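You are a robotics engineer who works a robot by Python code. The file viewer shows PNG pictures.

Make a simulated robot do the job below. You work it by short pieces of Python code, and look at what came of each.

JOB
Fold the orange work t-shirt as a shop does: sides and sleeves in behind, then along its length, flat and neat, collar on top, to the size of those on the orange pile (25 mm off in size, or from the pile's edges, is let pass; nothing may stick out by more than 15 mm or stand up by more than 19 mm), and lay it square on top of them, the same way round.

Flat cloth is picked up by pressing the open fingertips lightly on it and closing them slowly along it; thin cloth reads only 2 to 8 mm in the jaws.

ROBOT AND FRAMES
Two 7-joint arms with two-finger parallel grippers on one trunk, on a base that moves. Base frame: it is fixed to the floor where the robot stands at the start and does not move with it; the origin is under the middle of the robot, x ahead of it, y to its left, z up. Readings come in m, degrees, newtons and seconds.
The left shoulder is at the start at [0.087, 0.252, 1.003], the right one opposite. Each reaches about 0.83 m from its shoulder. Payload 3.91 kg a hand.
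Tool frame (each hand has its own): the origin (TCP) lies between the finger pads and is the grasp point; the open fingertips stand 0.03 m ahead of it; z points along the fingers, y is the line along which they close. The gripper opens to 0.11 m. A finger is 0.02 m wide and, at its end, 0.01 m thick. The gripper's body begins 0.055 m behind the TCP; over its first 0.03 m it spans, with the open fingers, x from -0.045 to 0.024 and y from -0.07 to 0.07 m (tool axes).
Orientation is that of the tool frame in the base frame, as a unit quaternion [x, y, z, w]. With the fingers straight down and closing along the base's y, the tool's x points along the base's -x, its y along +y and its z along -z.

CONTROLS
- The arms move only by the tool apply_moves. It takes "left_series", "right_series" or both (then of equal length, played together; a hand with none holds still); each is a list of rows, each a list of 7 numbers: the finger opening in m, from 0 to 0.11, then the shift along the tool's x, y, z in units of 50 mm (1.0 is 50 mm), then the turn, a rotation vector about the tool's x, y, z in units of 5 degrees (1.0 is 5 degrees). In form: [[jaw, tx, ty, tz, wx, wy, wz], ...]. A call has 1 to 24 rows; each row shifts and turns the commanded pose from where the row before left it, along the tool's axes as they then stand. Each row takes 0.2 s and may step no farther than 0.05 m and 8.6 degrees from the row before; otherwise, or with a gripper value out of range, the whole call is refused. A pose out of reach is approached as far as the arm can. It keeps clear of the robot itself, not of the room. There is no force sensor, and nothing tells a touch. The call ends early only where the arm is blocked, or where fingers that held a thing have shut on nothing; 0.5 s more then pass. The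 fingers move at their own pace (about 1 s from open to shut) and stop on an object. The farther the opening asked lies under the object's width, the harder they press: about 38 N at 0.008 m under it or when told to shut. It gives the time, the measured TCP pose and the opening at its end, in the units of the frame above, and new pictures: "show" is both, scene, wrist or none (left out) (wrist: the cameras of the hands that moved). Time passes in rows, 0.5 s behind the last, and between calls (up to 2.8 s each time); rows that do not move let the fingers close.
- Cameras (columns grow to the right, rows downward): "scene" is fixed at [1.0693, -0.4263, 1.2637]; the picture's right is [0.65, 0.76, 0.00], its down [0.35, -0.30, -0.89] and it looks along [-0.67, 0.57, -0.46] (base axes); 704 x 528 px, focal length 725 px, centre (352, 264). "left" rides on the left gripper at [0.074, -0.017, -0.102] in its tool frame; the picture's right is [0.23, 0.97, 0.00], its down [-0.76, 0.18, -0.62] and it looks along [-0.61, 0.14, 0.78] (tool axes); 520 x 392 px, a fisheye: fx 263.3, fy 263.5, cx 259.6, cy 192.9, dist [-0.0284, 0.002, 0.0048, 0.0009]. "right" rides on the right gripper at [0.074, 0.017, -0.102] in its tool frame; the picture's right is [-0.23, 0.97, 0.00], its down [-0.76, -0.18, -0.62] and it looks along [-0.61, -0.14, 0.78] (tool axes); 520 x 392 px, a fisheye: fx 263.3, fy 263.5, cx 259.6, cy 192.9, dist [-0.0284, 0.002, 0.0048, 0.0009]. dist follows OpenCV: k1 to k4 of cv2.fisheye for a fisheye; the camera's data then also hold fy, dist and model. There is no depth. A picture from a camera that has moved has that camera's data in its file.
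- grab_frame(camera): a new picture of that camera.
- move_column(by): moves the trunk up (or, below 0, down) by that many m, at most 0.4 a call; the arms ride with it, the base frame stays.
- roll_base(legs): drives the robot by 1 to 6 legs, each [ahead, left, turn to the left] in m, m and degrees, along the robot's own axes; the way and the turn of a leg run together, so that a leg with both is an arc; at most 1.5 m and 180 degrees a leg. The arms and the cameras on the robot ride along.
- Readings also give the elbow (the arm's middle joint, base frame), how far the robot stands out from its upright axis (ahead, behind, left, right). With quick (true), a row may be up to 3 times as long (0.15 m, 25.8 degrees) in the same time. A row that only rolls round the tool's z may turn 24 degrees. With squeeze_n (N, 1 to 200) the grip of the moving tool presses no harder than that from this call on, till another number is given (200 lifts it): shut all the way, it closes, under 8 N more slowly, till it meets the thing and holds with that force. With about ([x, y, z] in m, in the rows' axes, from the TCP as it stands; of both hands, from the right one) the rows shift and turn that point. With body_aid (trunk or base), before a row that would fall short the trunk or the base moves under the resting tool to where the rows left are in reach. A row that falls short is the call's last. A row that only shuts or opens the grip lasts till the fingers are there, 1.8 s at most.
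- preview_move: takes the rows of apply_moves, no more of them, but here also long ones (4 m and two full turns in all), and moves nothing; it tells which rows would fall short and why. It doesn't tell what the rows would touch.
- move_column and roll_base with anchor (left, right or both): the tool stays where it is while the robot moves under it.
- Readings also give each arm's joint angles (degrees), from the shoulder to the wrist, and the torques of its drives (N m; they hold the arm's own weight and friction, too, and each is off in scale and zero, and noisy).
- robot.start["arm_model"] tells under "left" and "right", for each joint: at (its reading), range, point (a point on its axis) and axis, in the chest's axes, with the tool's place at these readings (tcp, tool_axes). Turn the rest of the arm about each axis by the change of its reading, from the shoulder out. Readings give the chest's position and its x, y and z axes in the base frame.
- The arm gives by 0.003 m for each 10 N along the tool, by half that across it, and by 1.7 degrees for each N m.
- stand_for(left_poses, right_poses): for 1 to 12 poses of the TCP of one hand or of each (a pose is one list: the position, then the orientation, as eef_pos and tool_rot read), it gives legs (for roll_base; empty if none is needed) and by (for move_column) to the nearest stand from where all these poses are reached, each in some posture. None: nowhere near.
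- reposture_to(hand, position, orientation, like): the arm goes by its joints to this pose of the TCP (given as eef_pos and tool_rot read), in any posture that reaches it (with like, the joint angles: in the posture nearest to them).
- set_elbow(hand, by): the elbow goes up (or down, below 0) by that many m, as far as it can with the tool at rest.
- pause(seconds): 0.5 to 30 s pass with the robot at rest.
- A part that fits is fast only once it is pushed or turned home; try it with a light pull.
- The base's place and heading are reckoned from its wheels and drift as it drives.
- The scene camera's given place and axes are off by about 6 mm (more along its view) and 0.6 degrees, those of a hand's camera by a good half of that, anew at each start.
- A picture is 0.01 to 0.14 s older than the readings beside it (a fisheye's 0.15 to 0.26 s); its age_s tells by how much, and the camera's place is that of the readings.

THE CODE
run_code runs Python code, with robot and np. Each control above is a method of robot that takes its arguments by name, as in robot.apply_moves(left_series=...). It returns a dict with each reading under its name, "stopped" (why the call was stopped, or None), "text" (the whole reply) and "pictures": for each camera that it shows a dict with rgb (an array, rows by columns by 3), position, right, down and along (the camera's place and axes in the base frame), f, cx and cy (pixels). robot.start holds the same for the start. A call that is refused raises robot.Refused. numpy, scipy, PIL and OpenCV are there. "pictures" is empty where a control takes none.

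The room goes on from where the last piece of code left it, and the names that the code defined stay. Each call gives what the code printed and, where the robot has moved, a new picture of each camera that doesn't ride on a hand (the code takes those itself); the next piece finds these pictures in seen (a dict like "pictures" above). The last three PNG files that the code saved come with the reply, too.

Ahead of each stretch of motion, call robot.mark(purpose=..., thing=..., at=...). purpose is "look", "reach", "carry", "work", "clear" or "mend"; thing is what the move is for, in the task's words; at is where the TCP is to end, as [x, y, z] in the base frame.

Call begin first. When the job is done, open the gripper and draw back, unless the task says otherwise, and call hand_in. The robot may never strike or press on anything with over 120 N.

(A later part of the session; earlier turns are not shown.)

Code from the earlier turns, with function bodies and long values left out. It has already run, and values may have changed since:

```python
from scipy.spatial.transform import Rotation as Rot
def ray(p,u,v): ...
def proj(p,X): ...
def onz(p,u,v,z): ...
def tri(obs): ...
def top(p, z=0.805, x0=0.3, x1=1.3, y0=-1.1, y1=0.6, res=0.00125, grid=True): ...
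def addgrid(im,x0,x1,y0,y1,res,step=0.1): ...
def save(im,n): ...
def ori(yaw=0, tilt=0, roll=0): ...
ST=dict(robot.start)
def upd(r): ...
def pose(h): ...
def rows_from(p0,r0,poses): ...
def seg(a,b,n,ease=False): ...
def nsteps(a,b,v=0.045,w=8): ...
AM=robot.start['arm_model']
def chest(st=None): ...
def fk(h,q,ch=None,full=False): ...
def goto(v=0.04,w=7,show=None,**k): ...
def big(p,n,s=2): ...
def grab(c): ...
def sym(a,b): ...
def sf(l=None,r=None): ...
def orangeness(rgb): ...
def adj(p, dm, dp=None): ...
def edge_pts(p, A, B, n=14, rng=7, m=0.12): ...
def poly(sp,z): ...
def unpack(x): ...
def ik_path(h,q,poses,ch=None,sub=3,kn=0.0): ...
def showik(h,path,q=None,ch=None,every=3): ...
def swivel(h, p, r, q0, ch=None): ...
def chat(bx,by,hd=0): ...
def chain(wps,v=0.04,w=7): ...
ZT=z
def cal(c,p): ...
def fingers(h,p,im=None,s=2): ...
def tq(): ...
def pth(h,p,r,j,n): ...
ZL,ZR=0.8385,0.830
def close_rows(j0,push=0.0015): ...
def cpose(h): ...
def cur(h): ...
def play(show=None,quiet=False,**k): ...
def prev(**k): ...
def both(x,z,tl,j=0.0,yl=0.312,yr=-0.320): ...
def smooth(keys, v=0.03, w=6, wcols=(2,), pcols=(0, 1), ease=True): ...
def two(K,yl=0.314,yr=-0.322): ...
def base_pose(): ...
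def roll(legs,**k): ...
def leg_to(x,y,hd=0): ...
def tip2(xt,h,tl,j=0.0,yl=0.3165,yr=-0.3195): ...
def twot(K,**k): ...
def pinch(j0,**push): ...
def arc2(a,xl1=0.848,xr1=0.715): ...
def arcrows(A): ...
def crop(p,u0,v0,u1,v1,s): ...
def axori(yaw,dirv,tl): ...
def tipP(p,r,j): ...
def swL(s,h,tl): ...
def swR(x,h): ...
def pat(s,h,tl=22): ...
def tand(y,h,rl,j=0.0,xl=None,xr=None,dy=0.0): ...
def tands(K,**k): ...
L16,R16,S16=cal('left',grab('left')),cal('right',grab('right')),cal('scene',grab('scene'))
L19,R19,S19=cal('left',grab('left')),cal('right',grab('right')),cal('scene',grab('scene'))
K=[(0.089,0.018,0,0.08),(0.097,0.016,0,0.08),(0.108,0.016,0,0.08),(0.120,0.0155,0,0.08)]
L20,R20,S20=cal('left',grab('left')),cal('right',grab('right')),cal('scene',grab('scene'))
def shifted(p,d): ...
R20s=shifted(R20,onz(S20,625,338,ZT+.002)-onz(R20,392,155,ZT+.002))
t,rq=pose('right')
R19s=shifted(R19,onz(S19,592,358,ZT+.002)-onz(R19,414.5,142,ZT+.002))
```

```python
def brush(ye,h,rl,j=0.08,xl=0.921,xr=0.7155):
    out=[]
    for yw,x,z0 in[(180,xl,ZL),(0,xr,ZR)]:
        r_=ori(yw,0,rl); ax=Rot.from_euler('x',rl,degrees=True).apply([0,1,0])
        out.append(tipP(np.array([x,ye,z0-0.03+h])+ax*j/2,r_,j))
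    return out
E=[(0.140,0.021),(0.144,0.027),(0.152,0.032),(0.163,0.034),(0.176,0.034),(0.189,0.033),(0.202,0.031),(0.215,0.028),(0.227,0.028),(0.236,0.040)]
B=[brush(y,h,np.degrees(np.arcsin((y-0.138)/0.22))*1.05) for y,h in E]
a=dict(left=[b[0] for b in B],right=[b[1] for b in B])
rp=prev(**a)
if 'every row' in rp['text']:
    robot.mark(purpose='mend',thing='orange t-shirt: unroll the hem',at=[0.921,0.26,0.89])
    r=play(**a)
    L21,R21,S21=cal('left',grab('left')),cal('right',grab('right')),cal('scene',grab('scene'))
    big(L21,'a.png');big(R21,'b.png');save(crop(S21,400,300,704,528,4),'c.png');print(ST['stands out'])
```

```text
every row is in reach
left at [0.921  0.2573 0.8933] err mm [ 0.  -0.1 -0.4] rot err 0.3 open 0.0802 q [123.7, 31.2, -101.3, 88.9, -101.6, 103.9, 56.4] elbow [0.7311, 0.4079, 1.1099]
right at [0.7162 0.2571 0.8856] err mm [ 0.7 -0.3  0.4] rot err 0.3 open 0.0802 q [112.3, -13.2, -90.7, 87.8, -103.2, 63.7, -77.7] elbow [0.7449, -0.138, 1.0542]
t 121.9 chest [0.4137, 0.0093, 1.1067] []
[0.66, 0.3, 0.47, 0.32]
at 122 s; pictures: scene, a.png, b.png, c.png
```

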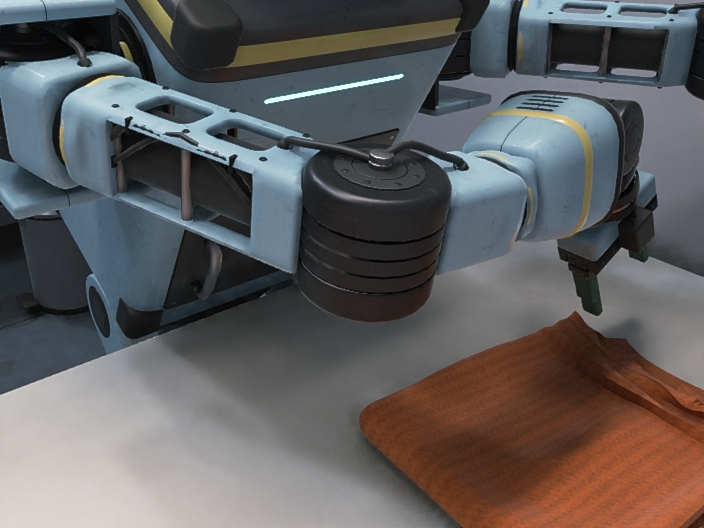

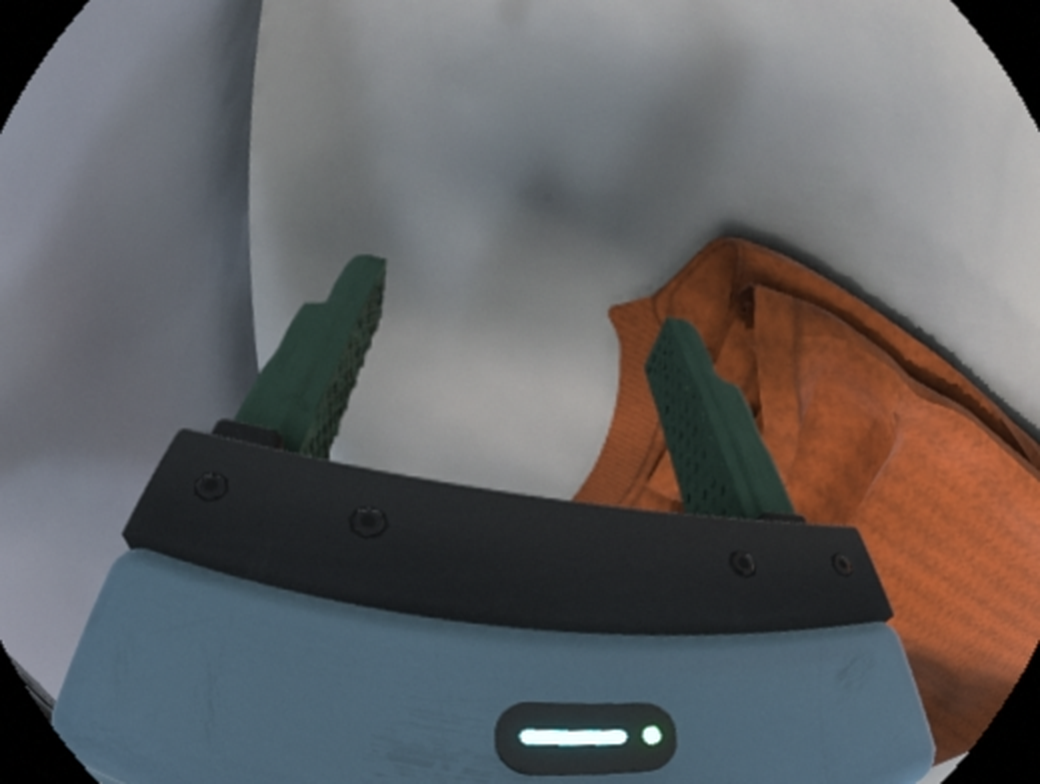

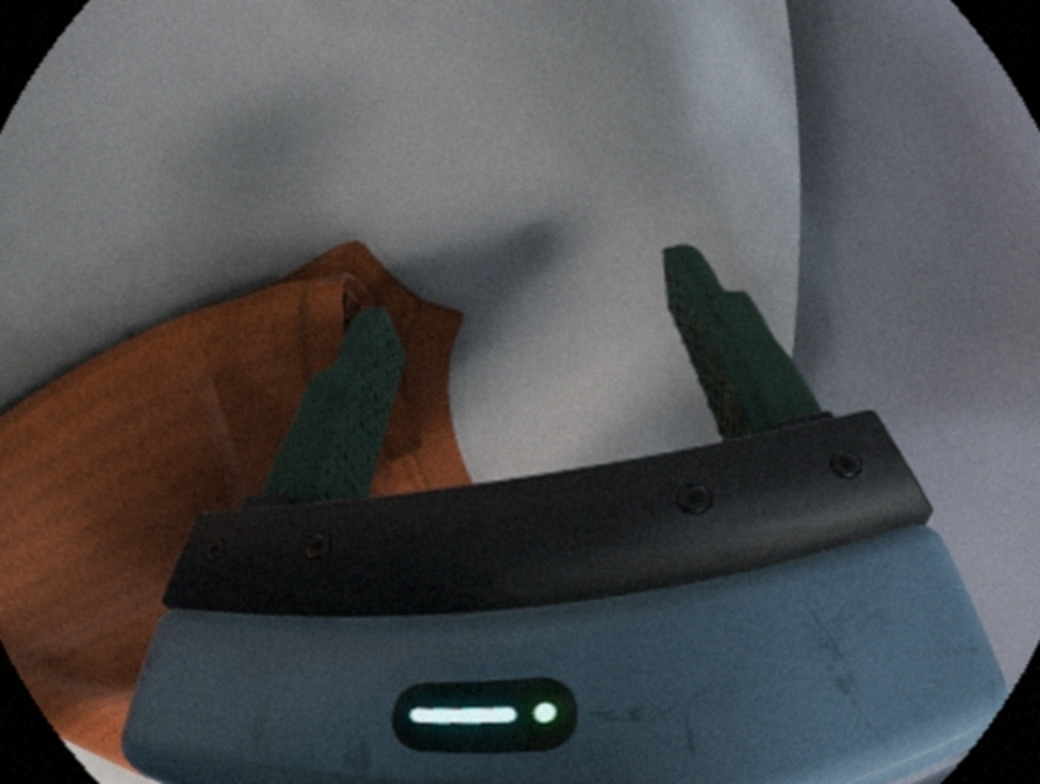

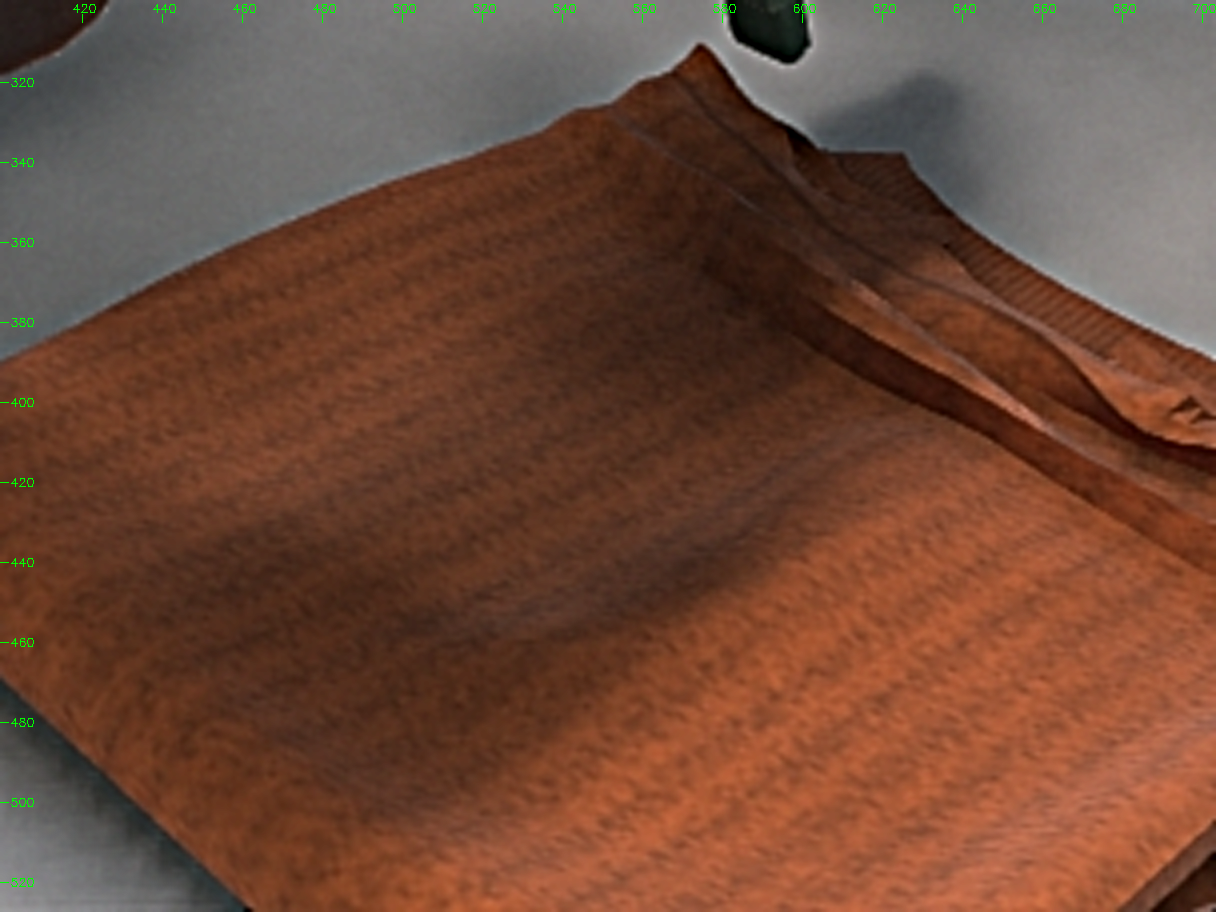

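```python
def bright(p,k=1.5): return dict(p,rgb=np.clip(p['rgb'].astype(float)*k,0,255).astype(np.uint8))
save(np.hstack([top(bright(L21,1.2),ZT+0.015,0.62,1.02,-0.15,0.32,0.0007),top(bright(R21),ZT+0.015,0.62,1.02,-0.15,0.32,0.0007)]),'a.png')
save(np.hstack([crop(L21,290,100,470,270,4),crop(bright(R21,1.7),70,100,250,270,4)]),'b.png')
for nm,p,uv,z in[('L shoulder',L21,(362,120),.012),('L hem',L21,(378,143),.022),('L neck',L21,(305,155),.002),('R shoulder',R21,(178,120),.012),('R hem',R21,(172,138),.022),('R neck',R21,(231,157),.002)]:
    print(nm,onz(p,*uv,ZT+z).round(4))
R21s=shifted(R21,onz(S21,625,338,ZT+.002)-onz(R21,231,157,ZT+.002));print(tri([(S21,574,310.5),(R21s,172,138)]))
```

```text
L shoulder [0.9519 0.2276 0.8156]
L hem [0.9455 0.2126 0.8256]
L neck [0.9056 0.2568 0.8056]
R shoulder [0.694  0.2345 0.8156]
R hem [0.7002 0.2258 0.8256]
R neck [0.7428 0.2626 0.8056]
(array([0.6997, 0.2287, 0.8347]), array([0.0013, 0.0013]))
at 122 s; pictures: a.png, b.png
```

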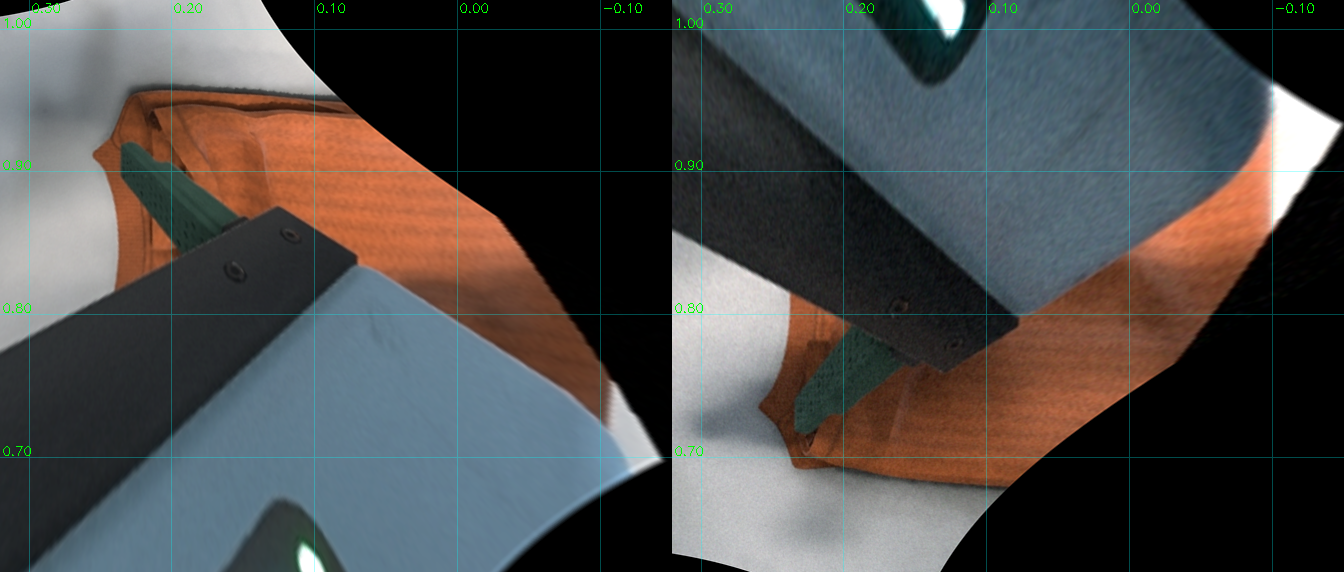

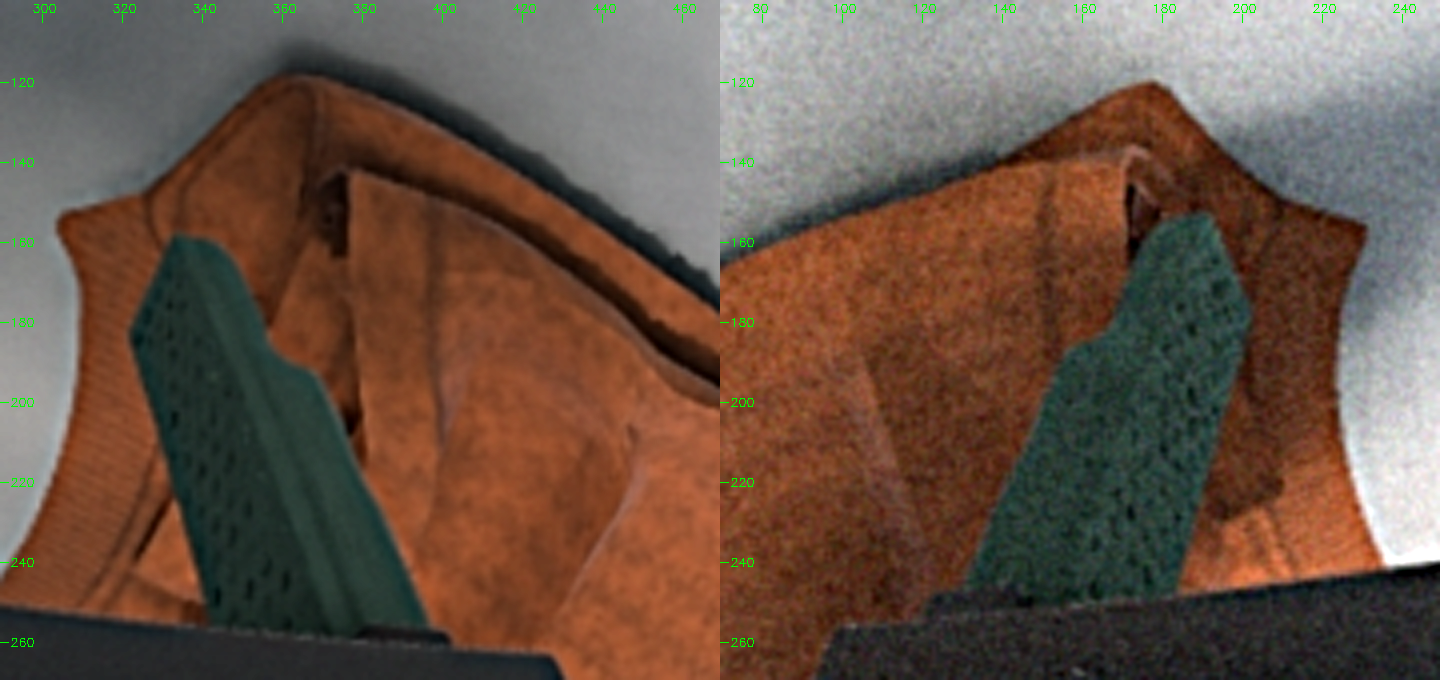

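```python
b=base_pose();cp,cR=chest()
Rz=Rot.from_euler('z',-b[2],degrees=True).as_matrix()
CH0=(Rz@(cp-[b[0],b[1],0]),Rz@cR);print(CH0)
def rotz(a): return Rot.from_euler('z',a,degrees=True)
def pair(c,psi,tl,yl,yr,half=0.105,j=0.0):
    # c: point midway between the finger tips; psi: yaw of the pair (0: side by side, fingers forward); tl: tilt
    Z=rotz(psi)
    return (tipP(np.array(c)+Z.apply([0,half,0]),Z*ori(yl,tl),j),tipP(np.array(c)-Z.apply([0,half,0]),Z*ori(yr,tl),j))
for yl,yr in[(-90,90),(90,-90),(-90,-90),(90,90)]:
    print('=== yaws',yl,yr)
    ch=chat(0,0)
    keys=[(0.58,0,0.805,0,75),(0.60,0,0.95,0,55),(0.58,0.03,1.13,-10,40),(0.50,0.10,1.15,-60,30),(0.43,0.14,1.14,-90,25),(0.43,0.03,1.0,-90,0),(0.43,-0.06,0.86,-90,-15)]
    K=smooth(keys,v=0.04,w=7,pcols=(0,1,2),wcols=(3,4))
    PP=[pair(k[:3],k[3],k[4],yl,yr) for k in K]
    for i,(h,q0,p0) in enumerate([('left',[120,30,-90,80,-95,90,56],([0.56,0.25,1.0],ori(180),0)),('right',[115,20,-88,100,-95,90,-85],([0.43,-0.08,0.9],ori(3),0))]):
        q0=ik_path(h,q0,[p0],ch)[0][0]
        pre=chain([p0,PP[0][i]])
        o=ik_path(h,q0,pre,ch); print(h,'pre maxerr',round(max(a[2] for a in o),3),o[-1][0].round(0),o[-1][1].round(2))
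        o=ik_path(h,o[-1][0],[p[i] for p in PP],ch)
        Q=np.array([a[0] for a in o]);print('  maxerr',round(max(a[2] for a in o),3),'min',Q.min(0).round(0),'max',Q.max(0).round(0))
```

```text
(array([5.2800e-02, 9.0000e-04, 1.1067e+00]), array([[ 8.658e-01,  1.700e-03,  5.004e-01],
       [-1.500e-03,  1.000e+00, -8.000e-04],
       [-5.004e-01, -1.000e-04,  8.658e-01]]))
=== yaws -90 90
left pre maxerr 0.137 [  98.   38.  -79.  114. -153.   74.  160.] [0.33 0.44 1.  ]
  maxerr 0.137 min [  98.  -12.  -84.   56. -158.   74.   61.] max [123.  38. -44. 119. -78. 112. 165.]
right pre maxerr 0.023 [ 135.    6. -143.  115. -161.   84. -126.] [ 0.4  -0.27  1.16]
  maxerr 0.066 min [ 135.  -19. -143.   71. -161.   53. -168.] max [168.  31. -91. 137. -45. 110. -76.]
=== yaws 90 -90
left pre maxerr 0.044 [ 130.   13. -133.  114. -160.   86.   41.] [0.4  0.3  1.14]
  maxerr 0.044 min [ 130.  -15. -133.   56. -160.   59. -131.] max [167.  39. -95. 119. -51.  88.  41.]
right pre maxerr 0.043 [ 129.   14. -131.  114. -161.   86.   39.] [ 0.4  -0.31  1.13]
  maxerr 0.051 min [ 129.  -18. -136.   71. -161.   54.   -1.] max [167.  32. -90. 137. -46. 110. 104.]
=== yaws -90 -90
left pre maxerr 0.137 [  98.   38.  -79.  114. -153.   74.  160.] [0.33 0.44 1.  ]
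  maxerr 0.137 min [  98.  -12.  -84.   56. -158.   74.   61.] max [123.  38. -44. 119. -78. 112. 165.]
right pre maxerr 0.043 [ 129.   14. -131.  114. -161.   86.   39.] [ 0.4  -0.31  1.13]
  maxerr 0.051 min [ 129.  -18. -136.   71. -161.   54.   -1.] max [167.  32. -90. 137. -46. 110. 104.]
=== yaws 90 90
left pre maxerr 0.044 [ 130.   13. -133.  114. -160.   86.   41.] [0.4  0.3  1.14]
  maxerr 0.044 min [ 130.  -15. -133.   56. -160.   59. -131.] max [167.  39. -95. 119. -51.  88.  41.]
right pre maxerr 0.023 [ 135.    6. -143.  115. -161.   84. -126.] [ 0.4  -0.27  1.16]
  maxerr 0.066 min [ 135.  -19. -143.   71. -161.   53. -168.] max [168.  31. -91. 137. -45. 110. -76.]
at 122 s; pictures: none, as the robot has not moved
```

```python
CHhi=CH0;CHlo=chest(robot.start)
def chcol(c,bx=0,by=0,hd=0):
    # c: trunk height over the start (0.1 is now)
    s=c/0.1; p=CHlo[0]+(CHhi[0]-CHlo[0])*s
    R_=(Rot.from_matrix(CHlo[1])*Rot.from_rotvec((Rot.from_matrix(CHlo[1]).inv()*Rot.from_matrix(CHhi[1])).as_rotvec()*s)).as_matrix()
    Z=rotz(hd).as_matrix(); return Z@p+[bx,by,0],Z@R_
def margin(h,q):
    lo,hi=np.array(AM[h]['range']).T; return np.minimum(q-lo,hi-q)
for col in(0.1,0.0,-0.1):
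  ch=chcol(col)
  for xr in(0.55,0.68):
    for tl in(55,65,75,85):
        p,r_,_=pair((xr,0,0.81),0,tl,90,-90)[0]
        q0=ik_path('left',[120,30,-90,80,-95,90,-40],chain([([xr-0.1,0.2,0.9],ori(90),0),(p,r_,0)]),ch)[-1]
        o=swivel('left',p,r_,q0[0],ch)
        if o:
            bq=max(o,key=lambda a:margin('left',a[0]).min()); print(col,xr,tl,'path',q0[0].round(0),round(q0[2],3),'best',bq[0].round(0),round(margin('left',bq[0]).min()))
        else: print(col,xr,tl,'none',q0[0].round(0),round(q0[2],3))
```

```text
0.1 0.55 55 path [ 125.   23. -127.  120. -160.   79.   32.] 0.0 best [ 136.   14. -139.  120. -156.   74.   46.] 8
0.1 0.55 65 none [ 132.   10. -140.  120. -161.   85.   51.] 0.016
0.1 0.55 75 none [ 126.   10. -132.  117. -160.   97.   44.] 0.064
0.1 0.55 85 none [ 122.   10. -123.  116. -160.  105.   37.] 0.12
0.1 0.68 55 path [ 110.   26. -104.   94. -160.   65.    4.] 0.0 best [ 130.   15. -134.   94. -152.   55.   29.] 12
0.1 0.68 65 none [ 122.   18. -123.   94. -161.   65.   24.] 0.027
0.1 0.68 75 none [ 128.    7. -138.   92. -160.   71.   42.] 0.05
0.1 0.68 85 none [ 124.    5. -133.   89. -160.   79.   39.] 0.093
0.0 0.55 55 path [ 121.   33.  -99.  130. -155.   92.   10.] 0.0 best [ 141.   27. -120.  130. -148.   83.   27.] 14
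0.0 0.55 65 path [ 140.   24. -125.  132. -160.   90.   34.] 0.0 best [ 153.   13. -138.  132. -155.   84.   50.] 9
0.0 0.55 75 none [ 147.   11. -137.  131. -160.   97.   51.] 0.017
0.0 0.55 85 none [ 146.    1. -142.  128. -161.  106.   60.] 0.029
0.0 0.68 55 path [ 120.   30.  -95.  104. -151.   74.   -4.] 0.0 best [ 144.   22. -125.  104. -142.   60.   18.] 22
0.0 0.68 65 path [ 132.   26. -116.  106. -161.   71.   18.] 0.0 best [ 148.   15. -137.  106. -155.   63.   38.] 9
0.0 0.68 75 none [ 143.   15. -134.  106. -161.   74.   38.] 0.024
0.0 0.68 85 none [ 139.   14. -125.  104. -160.   82.   31.] 0.078
-0.1 0.55 55 path [ 146.   33.  -99.  134. -136.   92.   13.] 0.0 best [ 148.   33. -101.  134. -135.   91.   14.] 10
-0.1 0.55 65 path [ 144.   32. -104.  138. -150.   97.   17.] 0.0 best [ 158.   28. -116.  138. -145.   90.   29.] 6
-0.1 0.55 75 path [ 151.   27. -118.  139. -160.  100.   30.] 0.0 best [ 165.   18. -131.  139. -154.   94.   45.] 5
-0.1 0.55 85 none [ 161.   10. -133.  138. -159.  106.   51.] 0.015
-0.1 0.68 55 path [ 135.   31.  -89.  109. -141.   80.   -8.] 0.0 best [ 143.   31. -100.  109. -137.   75.   -2.] 27
-0.1 0.68 65 path [ 132.   32.  -92.  113. -155.   81.   -2.] 0.0 best [ 153.   27. -117.  113. -147.   71.   16.] 17
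-0.1 0.68 75 path [ 153.   25. -123.  115. -161.   76.   26.] 0.0 best [ 162.   19. -134.  115. -157.   72.   37.] 7
-0.1 0.68 85 none [ 165.   12. -139.  116. -161.   79.   46.] 0.023
at 122 s; pictures: none, as the robot has not moved
```

```python
ch=chcol(0.1)
keys=[(0.58,0,0.805,0,80),(0.62,0,0.95,0,68),(0.62,0.02,1.13,0,55),(0.55,0.05,1.15,-45,45),(0.44,0.04,1.15,-90,30),(0.43,0.10,1.13,-90,25),(0.43,0.03,1.0,-90,10),(0.43,-0.06,0.86,-90,-5)]
K=smooth(keys,v=0.04,w=7,pcols=(0,1,2),wcols=(3,4))
PP=[pair(k[:3],k[3],k[4],-90,90) for k in K]
QF={}
for i,h in enumerate(['left','right']):
    q0=ik_path(h,[100,35,-75,110,0,-70,0],[PP[0][i]],ch)[0];print(h,q0[0].round(0),q0[1].round(2),q0[2]);QF[h]=q0[0]
    showik(h,[p[i] for p in PP],q0[0],ch,every=4)
```

```text
left [ 84.  32. -90. 113. -25. -82.   4.] [0.31 0.4  0.92] 1.1061197321022382e-05
left 0 [0.56  0.105 0.834] [ 84.  32. -90. 113. -25. -82.   4.] elbow [0.311 0.404 0.921] err 0.0
left 4 [0.591 0.105 0.947] [ 97.  32. -79. 118.   4. -86. -10.] elbow [0.346 0.405 0.985] err 0.0
left 8 [0.594 0.114 1.083] [112.  30. -66. 116.  32. -96. -21.] elbow [0.371 0.395 1.065] err 0.0003
left 12 [0.603 0.144 1.163] [119.  33. -54. 105.  56. -93. -43.] elbow [0.364 0.412 1.108] err 0.0
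left 16 [0.61  0.144 1.171] [118.  34. -49.  94.  77. -86. -75.] elbow [0.36  0.419 1.104] err 0.0
left 20 [0.595 0.106 1.173] [ 120.   27.  -48.   81.   92.  -93. -101.] elbow [0.378 0.381 1.117] err 0.0
left 24 [0.544 0.056 1.176] [ 125.   18.  -50.   76.   99. -105. -115.] elbow [0.392 0.331 1.142] err 0.0
left 28 [0.535 0.074 1.088] [ 119.   21.  -57.   85.   94. -107. -114.] elbow [0.391 0.347 1.109] err 0.0
left 32 [0.535 0.002 0.979] [ 115.   10.  -70.   81.   83. -104. -110.] elbow [0.403 0.28  1.077] err 0.0
left 36 [ 0.535 -0.063  0.89 ] [ 111.   -5.  -80.   65.   76. -101. -112.] elbow [0.397 0.195 1.052] err 0.0
right [ 84.  32. -90. 113. -25. -81.   4.] [ 0.31 -0.4   0.92] 1.0829430235253612e-05
right 0 [ 0.56  -0.105  0.834] [ 84.  32. -90. 113. -25. -81.   4.] elbow [ 0.31  -0.403  0.921] err 0.0
right 4 [ 0.591 -0.105  0.947] [ 97.  32. -79. 118.   4. -86. -10.] elbow [ 0.345 -0.404  0.985] err 0.0
right 8 [ 0.594 -0.096  1.083] [112.  27. -66. 114.  31. -97. -21.] elbow [ 0.377 -0.379  1.066] err 0.0002
right 12 [ 0.554 -0.061  1.163] [ 134.   16.  -72.  102.   54. -112.   -5.] elbow [ 0.386 -0.317  1.182] err 0.0
right 16 [ 0.475 -0.017  1.171] [ 160.    2.  -96.   93.   91. -111.   30.] elbow [ 0.327 -0.235  1.309] err 0.0
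right 20 [0.402 0.022 1.173] [ 164.   -6. -100.   86.  115. -111.   58.] elbow [ 0.309 -0.185  1.321] err 0.0406
right 24 [0.334 0.056 1.176] [ 164.   -8.  -93.   84.  134. -111.   89.] elbow [ 0.305 -0.175  1.321] err 0.0347
right 28 [0.325 0.074 1.088] [159.  -7. -95.  92. 130. -97.  94.] elbow [ 0.323 -0.18   1.302] err 0.0
right 32 [0.325 0.002 0.979] [ 151.    9. -103.  119.  116.  -74.  102.] elbow [ 0.358 -0.275  1.263] err 0.0001
right 36 [ 0.325 -0.063  0.89 ] [ 143.   23. -115.  134.   94.  -59.  105.] elbow [ 0.366 -0.355  1.211] err 0.0
at 122 s; pictures: none, as the robot has not moved
```

```python
robot.mark(purpose='reach',thing='folded orange t-shirt, its middle',at=[0.815,0.066,0.84])
aR=(np.array([0.815,0.066,ZR+0.055]),ori(-93),0.105); aL=(np.array([0.95,0.27,1.03]),ori(180,10,0),0.08)
n=nsteps(cur('right'),aR,0.035,7.5)
pr=seg(cur('right'),aR,n,False); pr=[(p+[0,0,0.02*np.sin(np.pi*(i+1)/n)],q,j) for i,(p,q,j) in enumerate(pr)]
pr+=[(np.array([0.815,0.066,ZR+h]),ori(-93),0.105) for h in(0.038,0.024,0.015,0.011)]
pl=seg(cur('left'),aL,n-3,True);pl+=[pl[-1]]*7
rp=prev(left=pl,right=pr);showik('left',pl,every=3)
if 'every row' in rp['text']:
    r=play(left=pl,right=pr);tq();print(ST['stands out'])
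    L22,R22=cal('left',grab('left')),cal('right',grab('right'));big(L22,'a.png');big(R22,'b.png')
```

```text
every row is in reach
left 0 [0.923 0.258 0.902] [ 124.   32. -100.   89. -101.  103.   56.] elbow [0.729 0.413 1.114] err 0.0002
left 3 [0.932 0.262 0.945] [127.  37. -95.  91. -98. 101.  53.] elbow [0.714 0.436 1.129] err 0.0
left 6 [0.943 0.267 0.995] [130.  41. -90.  90. -93.  97.  49.] elbow [0.699 0.457 1.142] err 0.0
left 9 [0.95 0.27 1.03] [131.  43. -86.  89. -89.  95.  45.] elbow [0.689 0.467 1.149] err 0.0002
left 12 [0.95 0.27 1.03] [131.  43. -86.  89. -89.  95.  45.] elbow [0.689 0.467 1.149] err 0.0002
left 15 [0.95 0.27 1.03] [131.  43. -86.  89. -89.  95.  45.] elbow [0.689 0.467 1.149] err 0.0002
left 16 [0.95 0.27 1.03] [131.  43. -86.  89. -89.  95.  45.] elbow [0.689 0.467 1.149] err 0.0002
left at [0.9497 0.2702 1.0302] err mm [-0.3  0.2  0.2] rot err 0.3 open 0.0802 q [130.2, 43.2, -84.4, 88.6, -90.0, 95.8, 45.2] elbow [0.69, 0.4669, 1.146]
right at [0.8143 0.0658 0.8412] err mm [-0.7 -0.2  0.2] rot err 0.4 open 0.1053 q [112.1, 4.2, -92.1, 89.4, -97.7, 87.3, -1.2] elbow [0.761, -0.238, 1.05]
t 126.0 chest [0.4134, 0.0092, 1.1068] []
tq L [16.78, -1.04, 8.48, -0.7, -0.27, -0.03, 0.06] R [15.82, -1.77, 6.9, 1.42, -0.04, -0.03, 0.18]
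[0.67, 0.3, 0.53, 0.32]
at 126 s; pictures: scene, a.png, b.png
```

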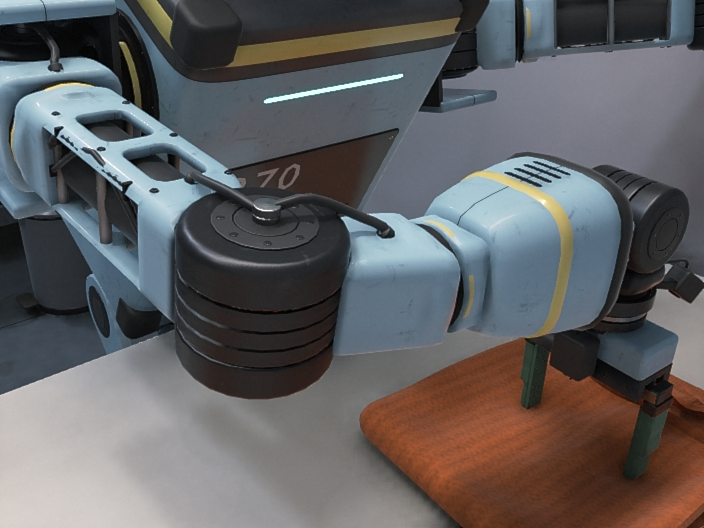

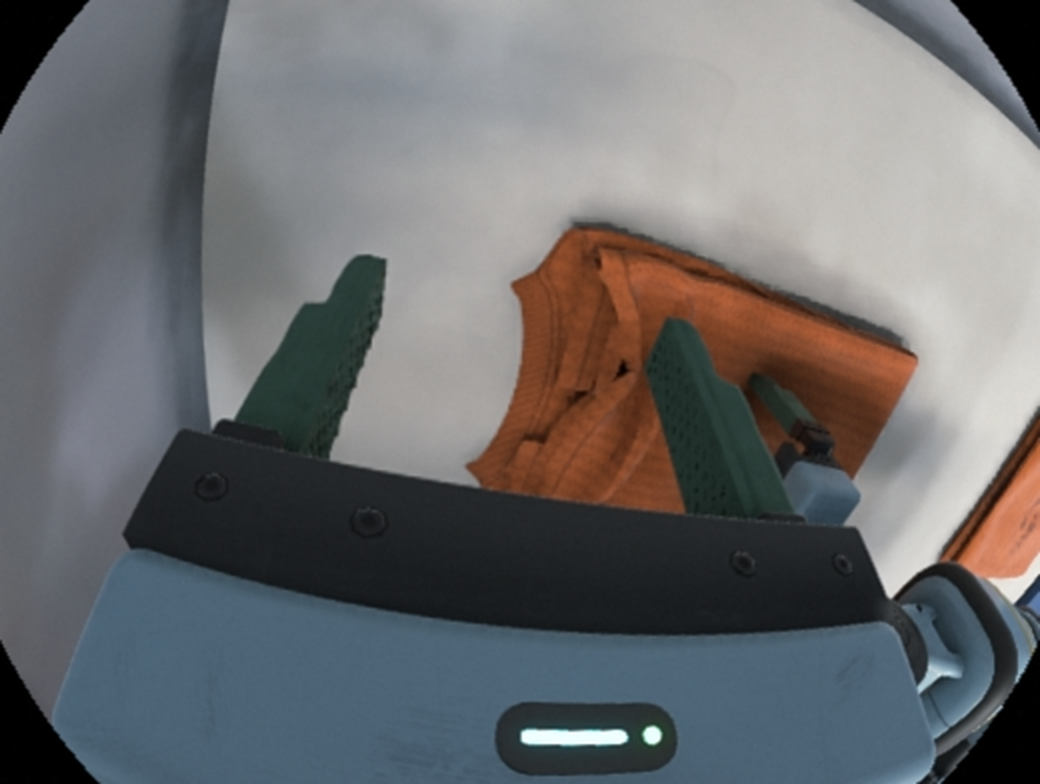

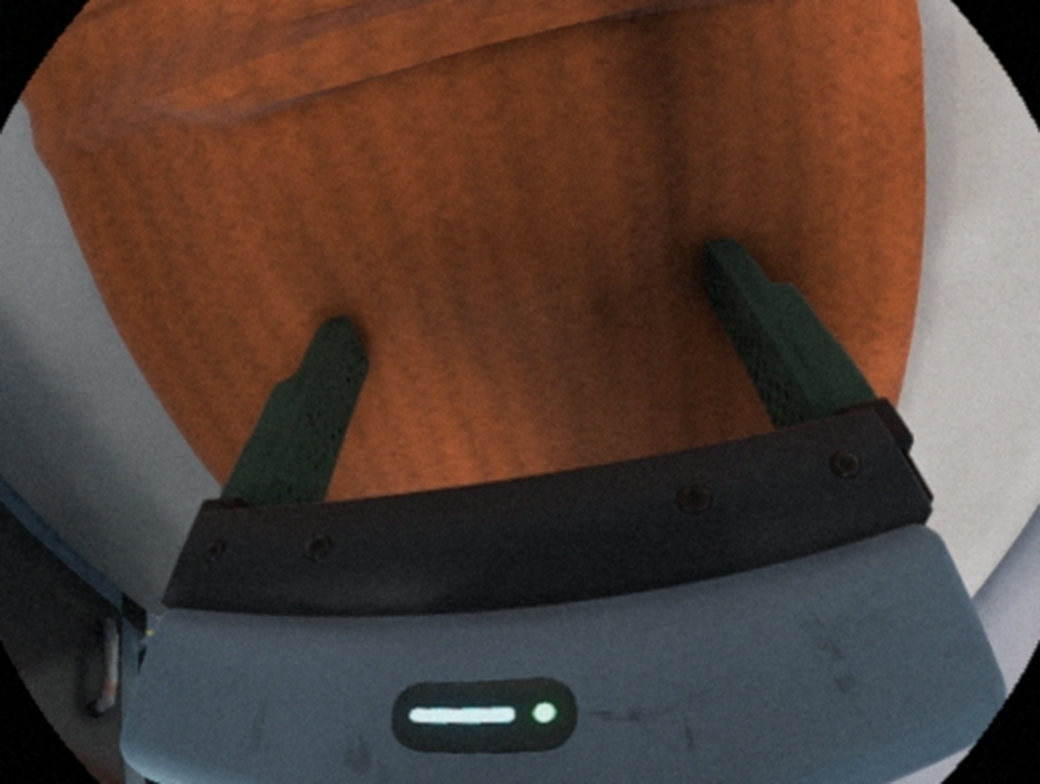

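```python
r=play(right=[(np.array([0.815,0.066,ZR+h]),ori(-93),0.105) for h in(0.008,0.006)]);tq()
```

```text
right at [0.8143 0.0657 0.8383] err mm [-0.7 -0.3  2.3] rot err 0.3 open 0.1049 q [111.9, 4.1, -92.2, 89.3, -98.0, 87.0, -1.3] elbow [0.761, -0.2379, 1.048]
t 127.0 chest [0.413, 0.009, 1.1066] []
tq L [17.27, -0.84, 8.14, -0.76, -0.18, -0.03, -0.05] R [14.76, -1.74, 5.49, 1.54, -0.02, -0.01, 0.11]
at 127 s; pictures: scene
```

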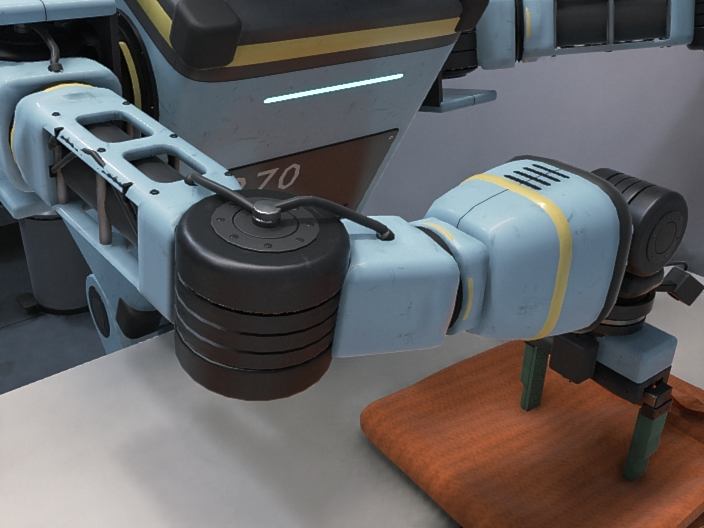

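```python
robot.mark(purpose='carry',thing='folded orange t-shirt: slide its collar end to the table edge for a grip',at=[0.52,-0.20,0.838])
gR=(np.array([0.79,-0.075,ZR+0.005]),ori(0),0.105); gL=(np.array([0.98,0.15,1.03]),ori(180,10,0),0.08)
n=18
pr=seg((np.array([0.815,0.066,ZR+0.005]),ori(-93),0.105),gR,n,True);pl=seg(cur('left'),gL,n,True)
o=ik_path('left',ST['left_joint angles'],pl);ymax=max(a[1][1] for a in o);print('elbow max',ymax,o[-1][1])
rp=prev(left=pl,right=pr)
if 'every row' in rp['text'] and ymax<0.47:
    r=play(left=pl,right=pr);tq();print(ST['stands out'])
    L23,R23=cal('left',grab('left')),cal('right',grab('right'));big(L23,'a.png');big(R23,'b.png')
    save(np.hstack([top(L23,ZT+0.01,0.5,1.05,-0.35,0.2,0.0008),top(bright(R23),ZT+0.01,0.5,1.05,-0.35,0.2,0.0008)]),'c.png')
```

```text
elbow max 0.46360910409265016 [0.74070038 0.3710011  1.15529043]
every row is in reach
left at [0.9794 0.1501 1.0299] err mm [-0.6  0.1 -0.1] rot err 0.3 open 0.0802 q [130.2, 24.5, -85.5, 76.0, -90.7, 94.6, 51.4] elbow [0.741, 0.3709, 1.156]
right at [ 0.7901 -0.0738  0.8383] err mm [0.1 1.2 3.3] rot err 0.7 open 0.1053 q [115.5, 28.6, -97.3, 113.3, -97.5, 82.4, -94.2] elbow [0.7351, -0.3768, 1.0701]
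t 131.0 chest [0.4128, 0.0096, 1.1072] []
tq L [18.78, 0.08, 8.55, -0.75, -0.18, -0.04, 0.04] R [12.59, -0.01, 4.36, 1.08, 0.01, 0.51, 0.01]
[0.7, 0.3, 0.43, 0.45]
at 132 s; pictures: scene, a.png, b.png, c.png
```

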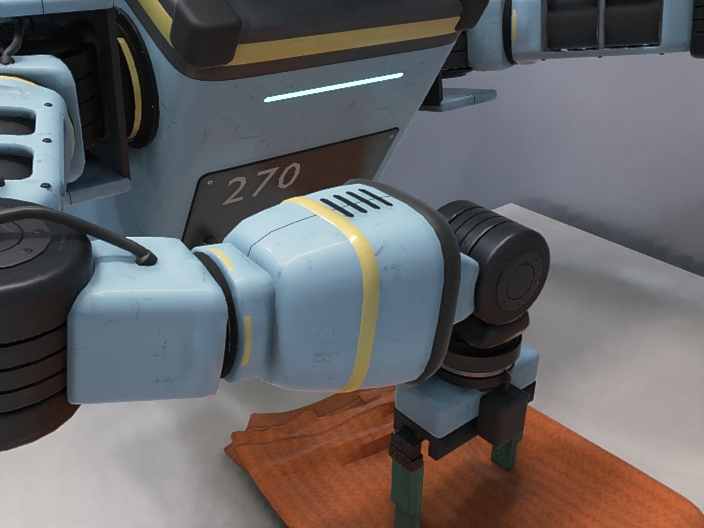

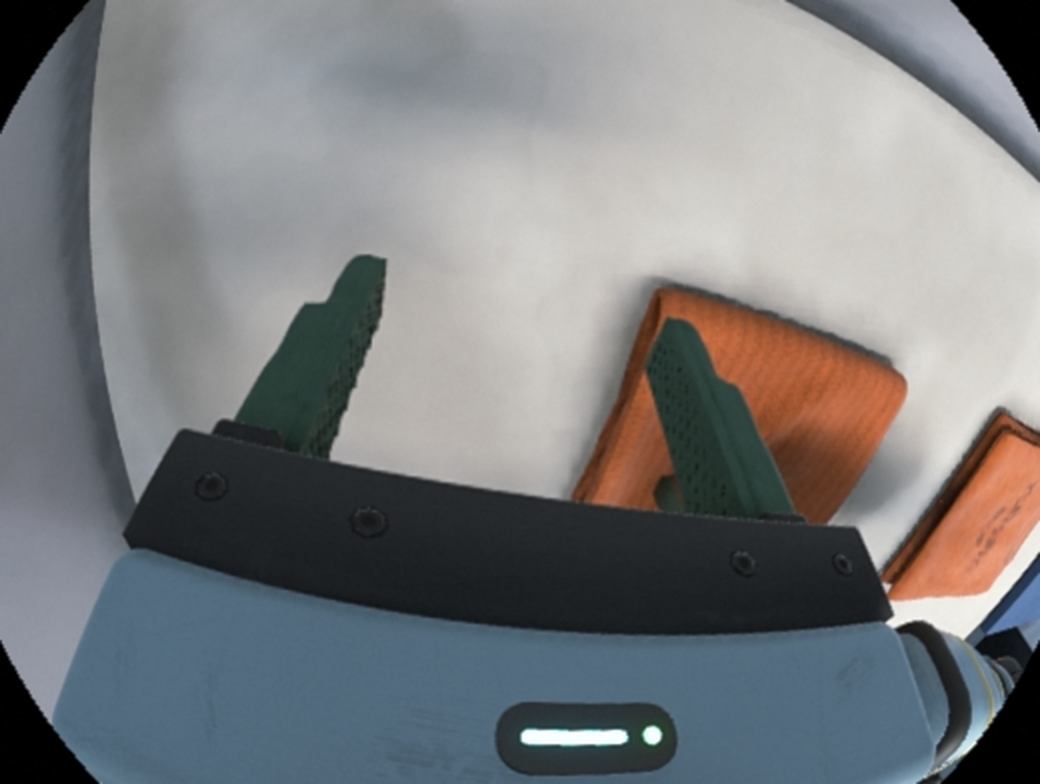

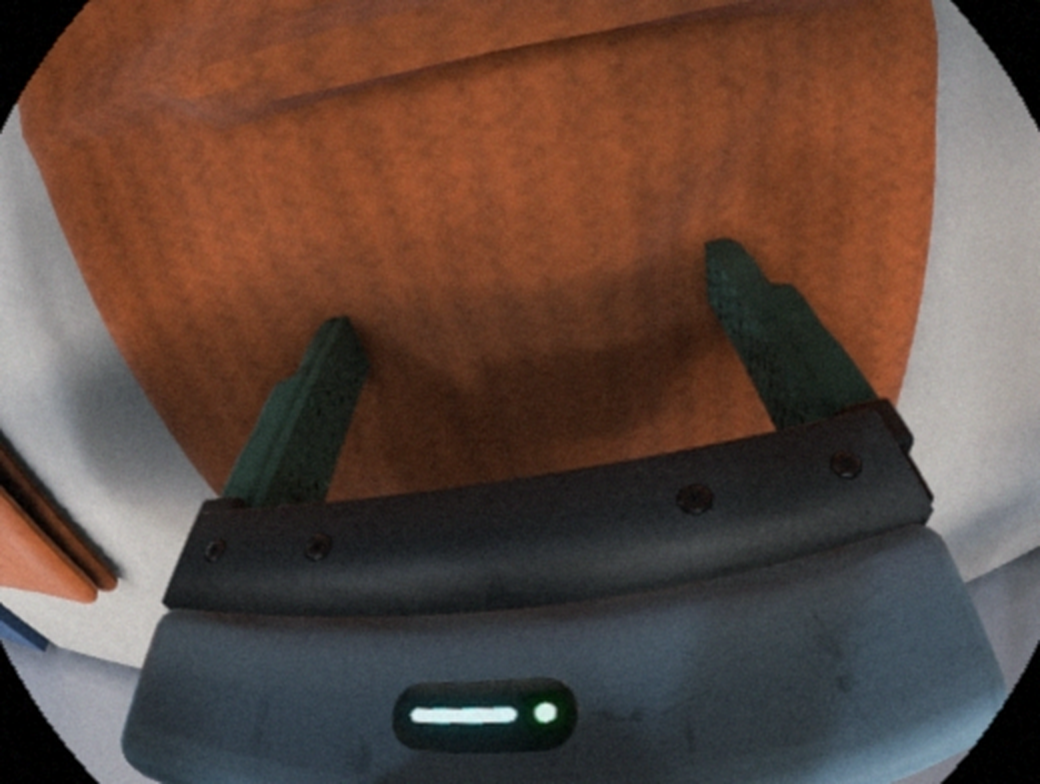

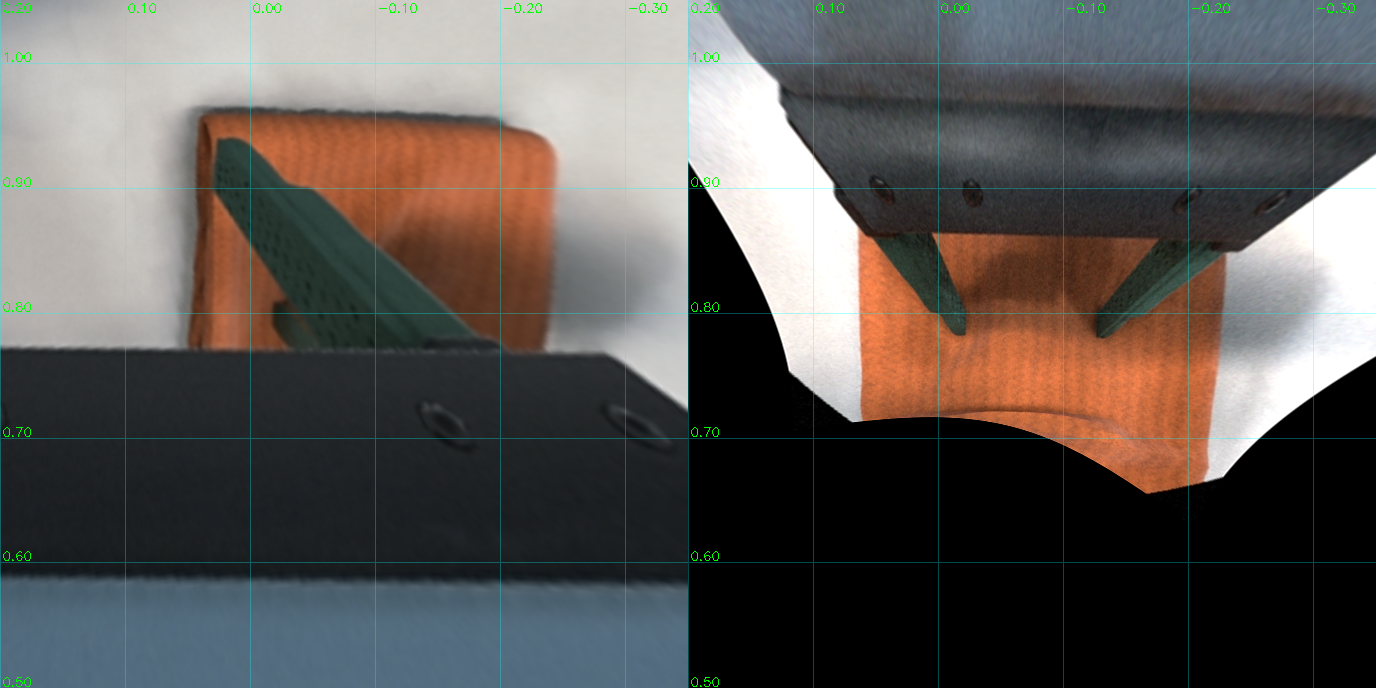

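```python
print(onz(S16,224,448,ZT+0.015),onz(S16,252,414,ZT+0.002))
b=base_pose()
r=roll([leg_to(b[0]-0.262,b[1]-0.11,0)]);tq()
L24,R24,S24=cal('left',grab('left')),cal('right',grab('right')),cal('scene',grab('scene'));big(L24,'a.png');big(R24,'b.png')
save(crop(S24,0,280,352,528,4),'c.png')
```

```text
[ 0.62833857 -0.19406533  0.81856326] [ 0.59115756 -0.1410154   0.80556326]
roll None [0.093, -0.1036, -0.3] [0.7139, 0.0359, 1.0301] [0.5227, -0.1878, 0.8382] 0.0802 0.1053 t 141.0 out [0.7, 0.3, 0.43, 0.45]
tq L [18.92, -0.98, 7.91, -0.74, -0.27, -0.02, 0.04] R [12.88, -0.48, 4.73, 1.5, -0.17, 0.03, 0.16]
at 143 s; pictures: scene, a.png, b.png, c.png
```

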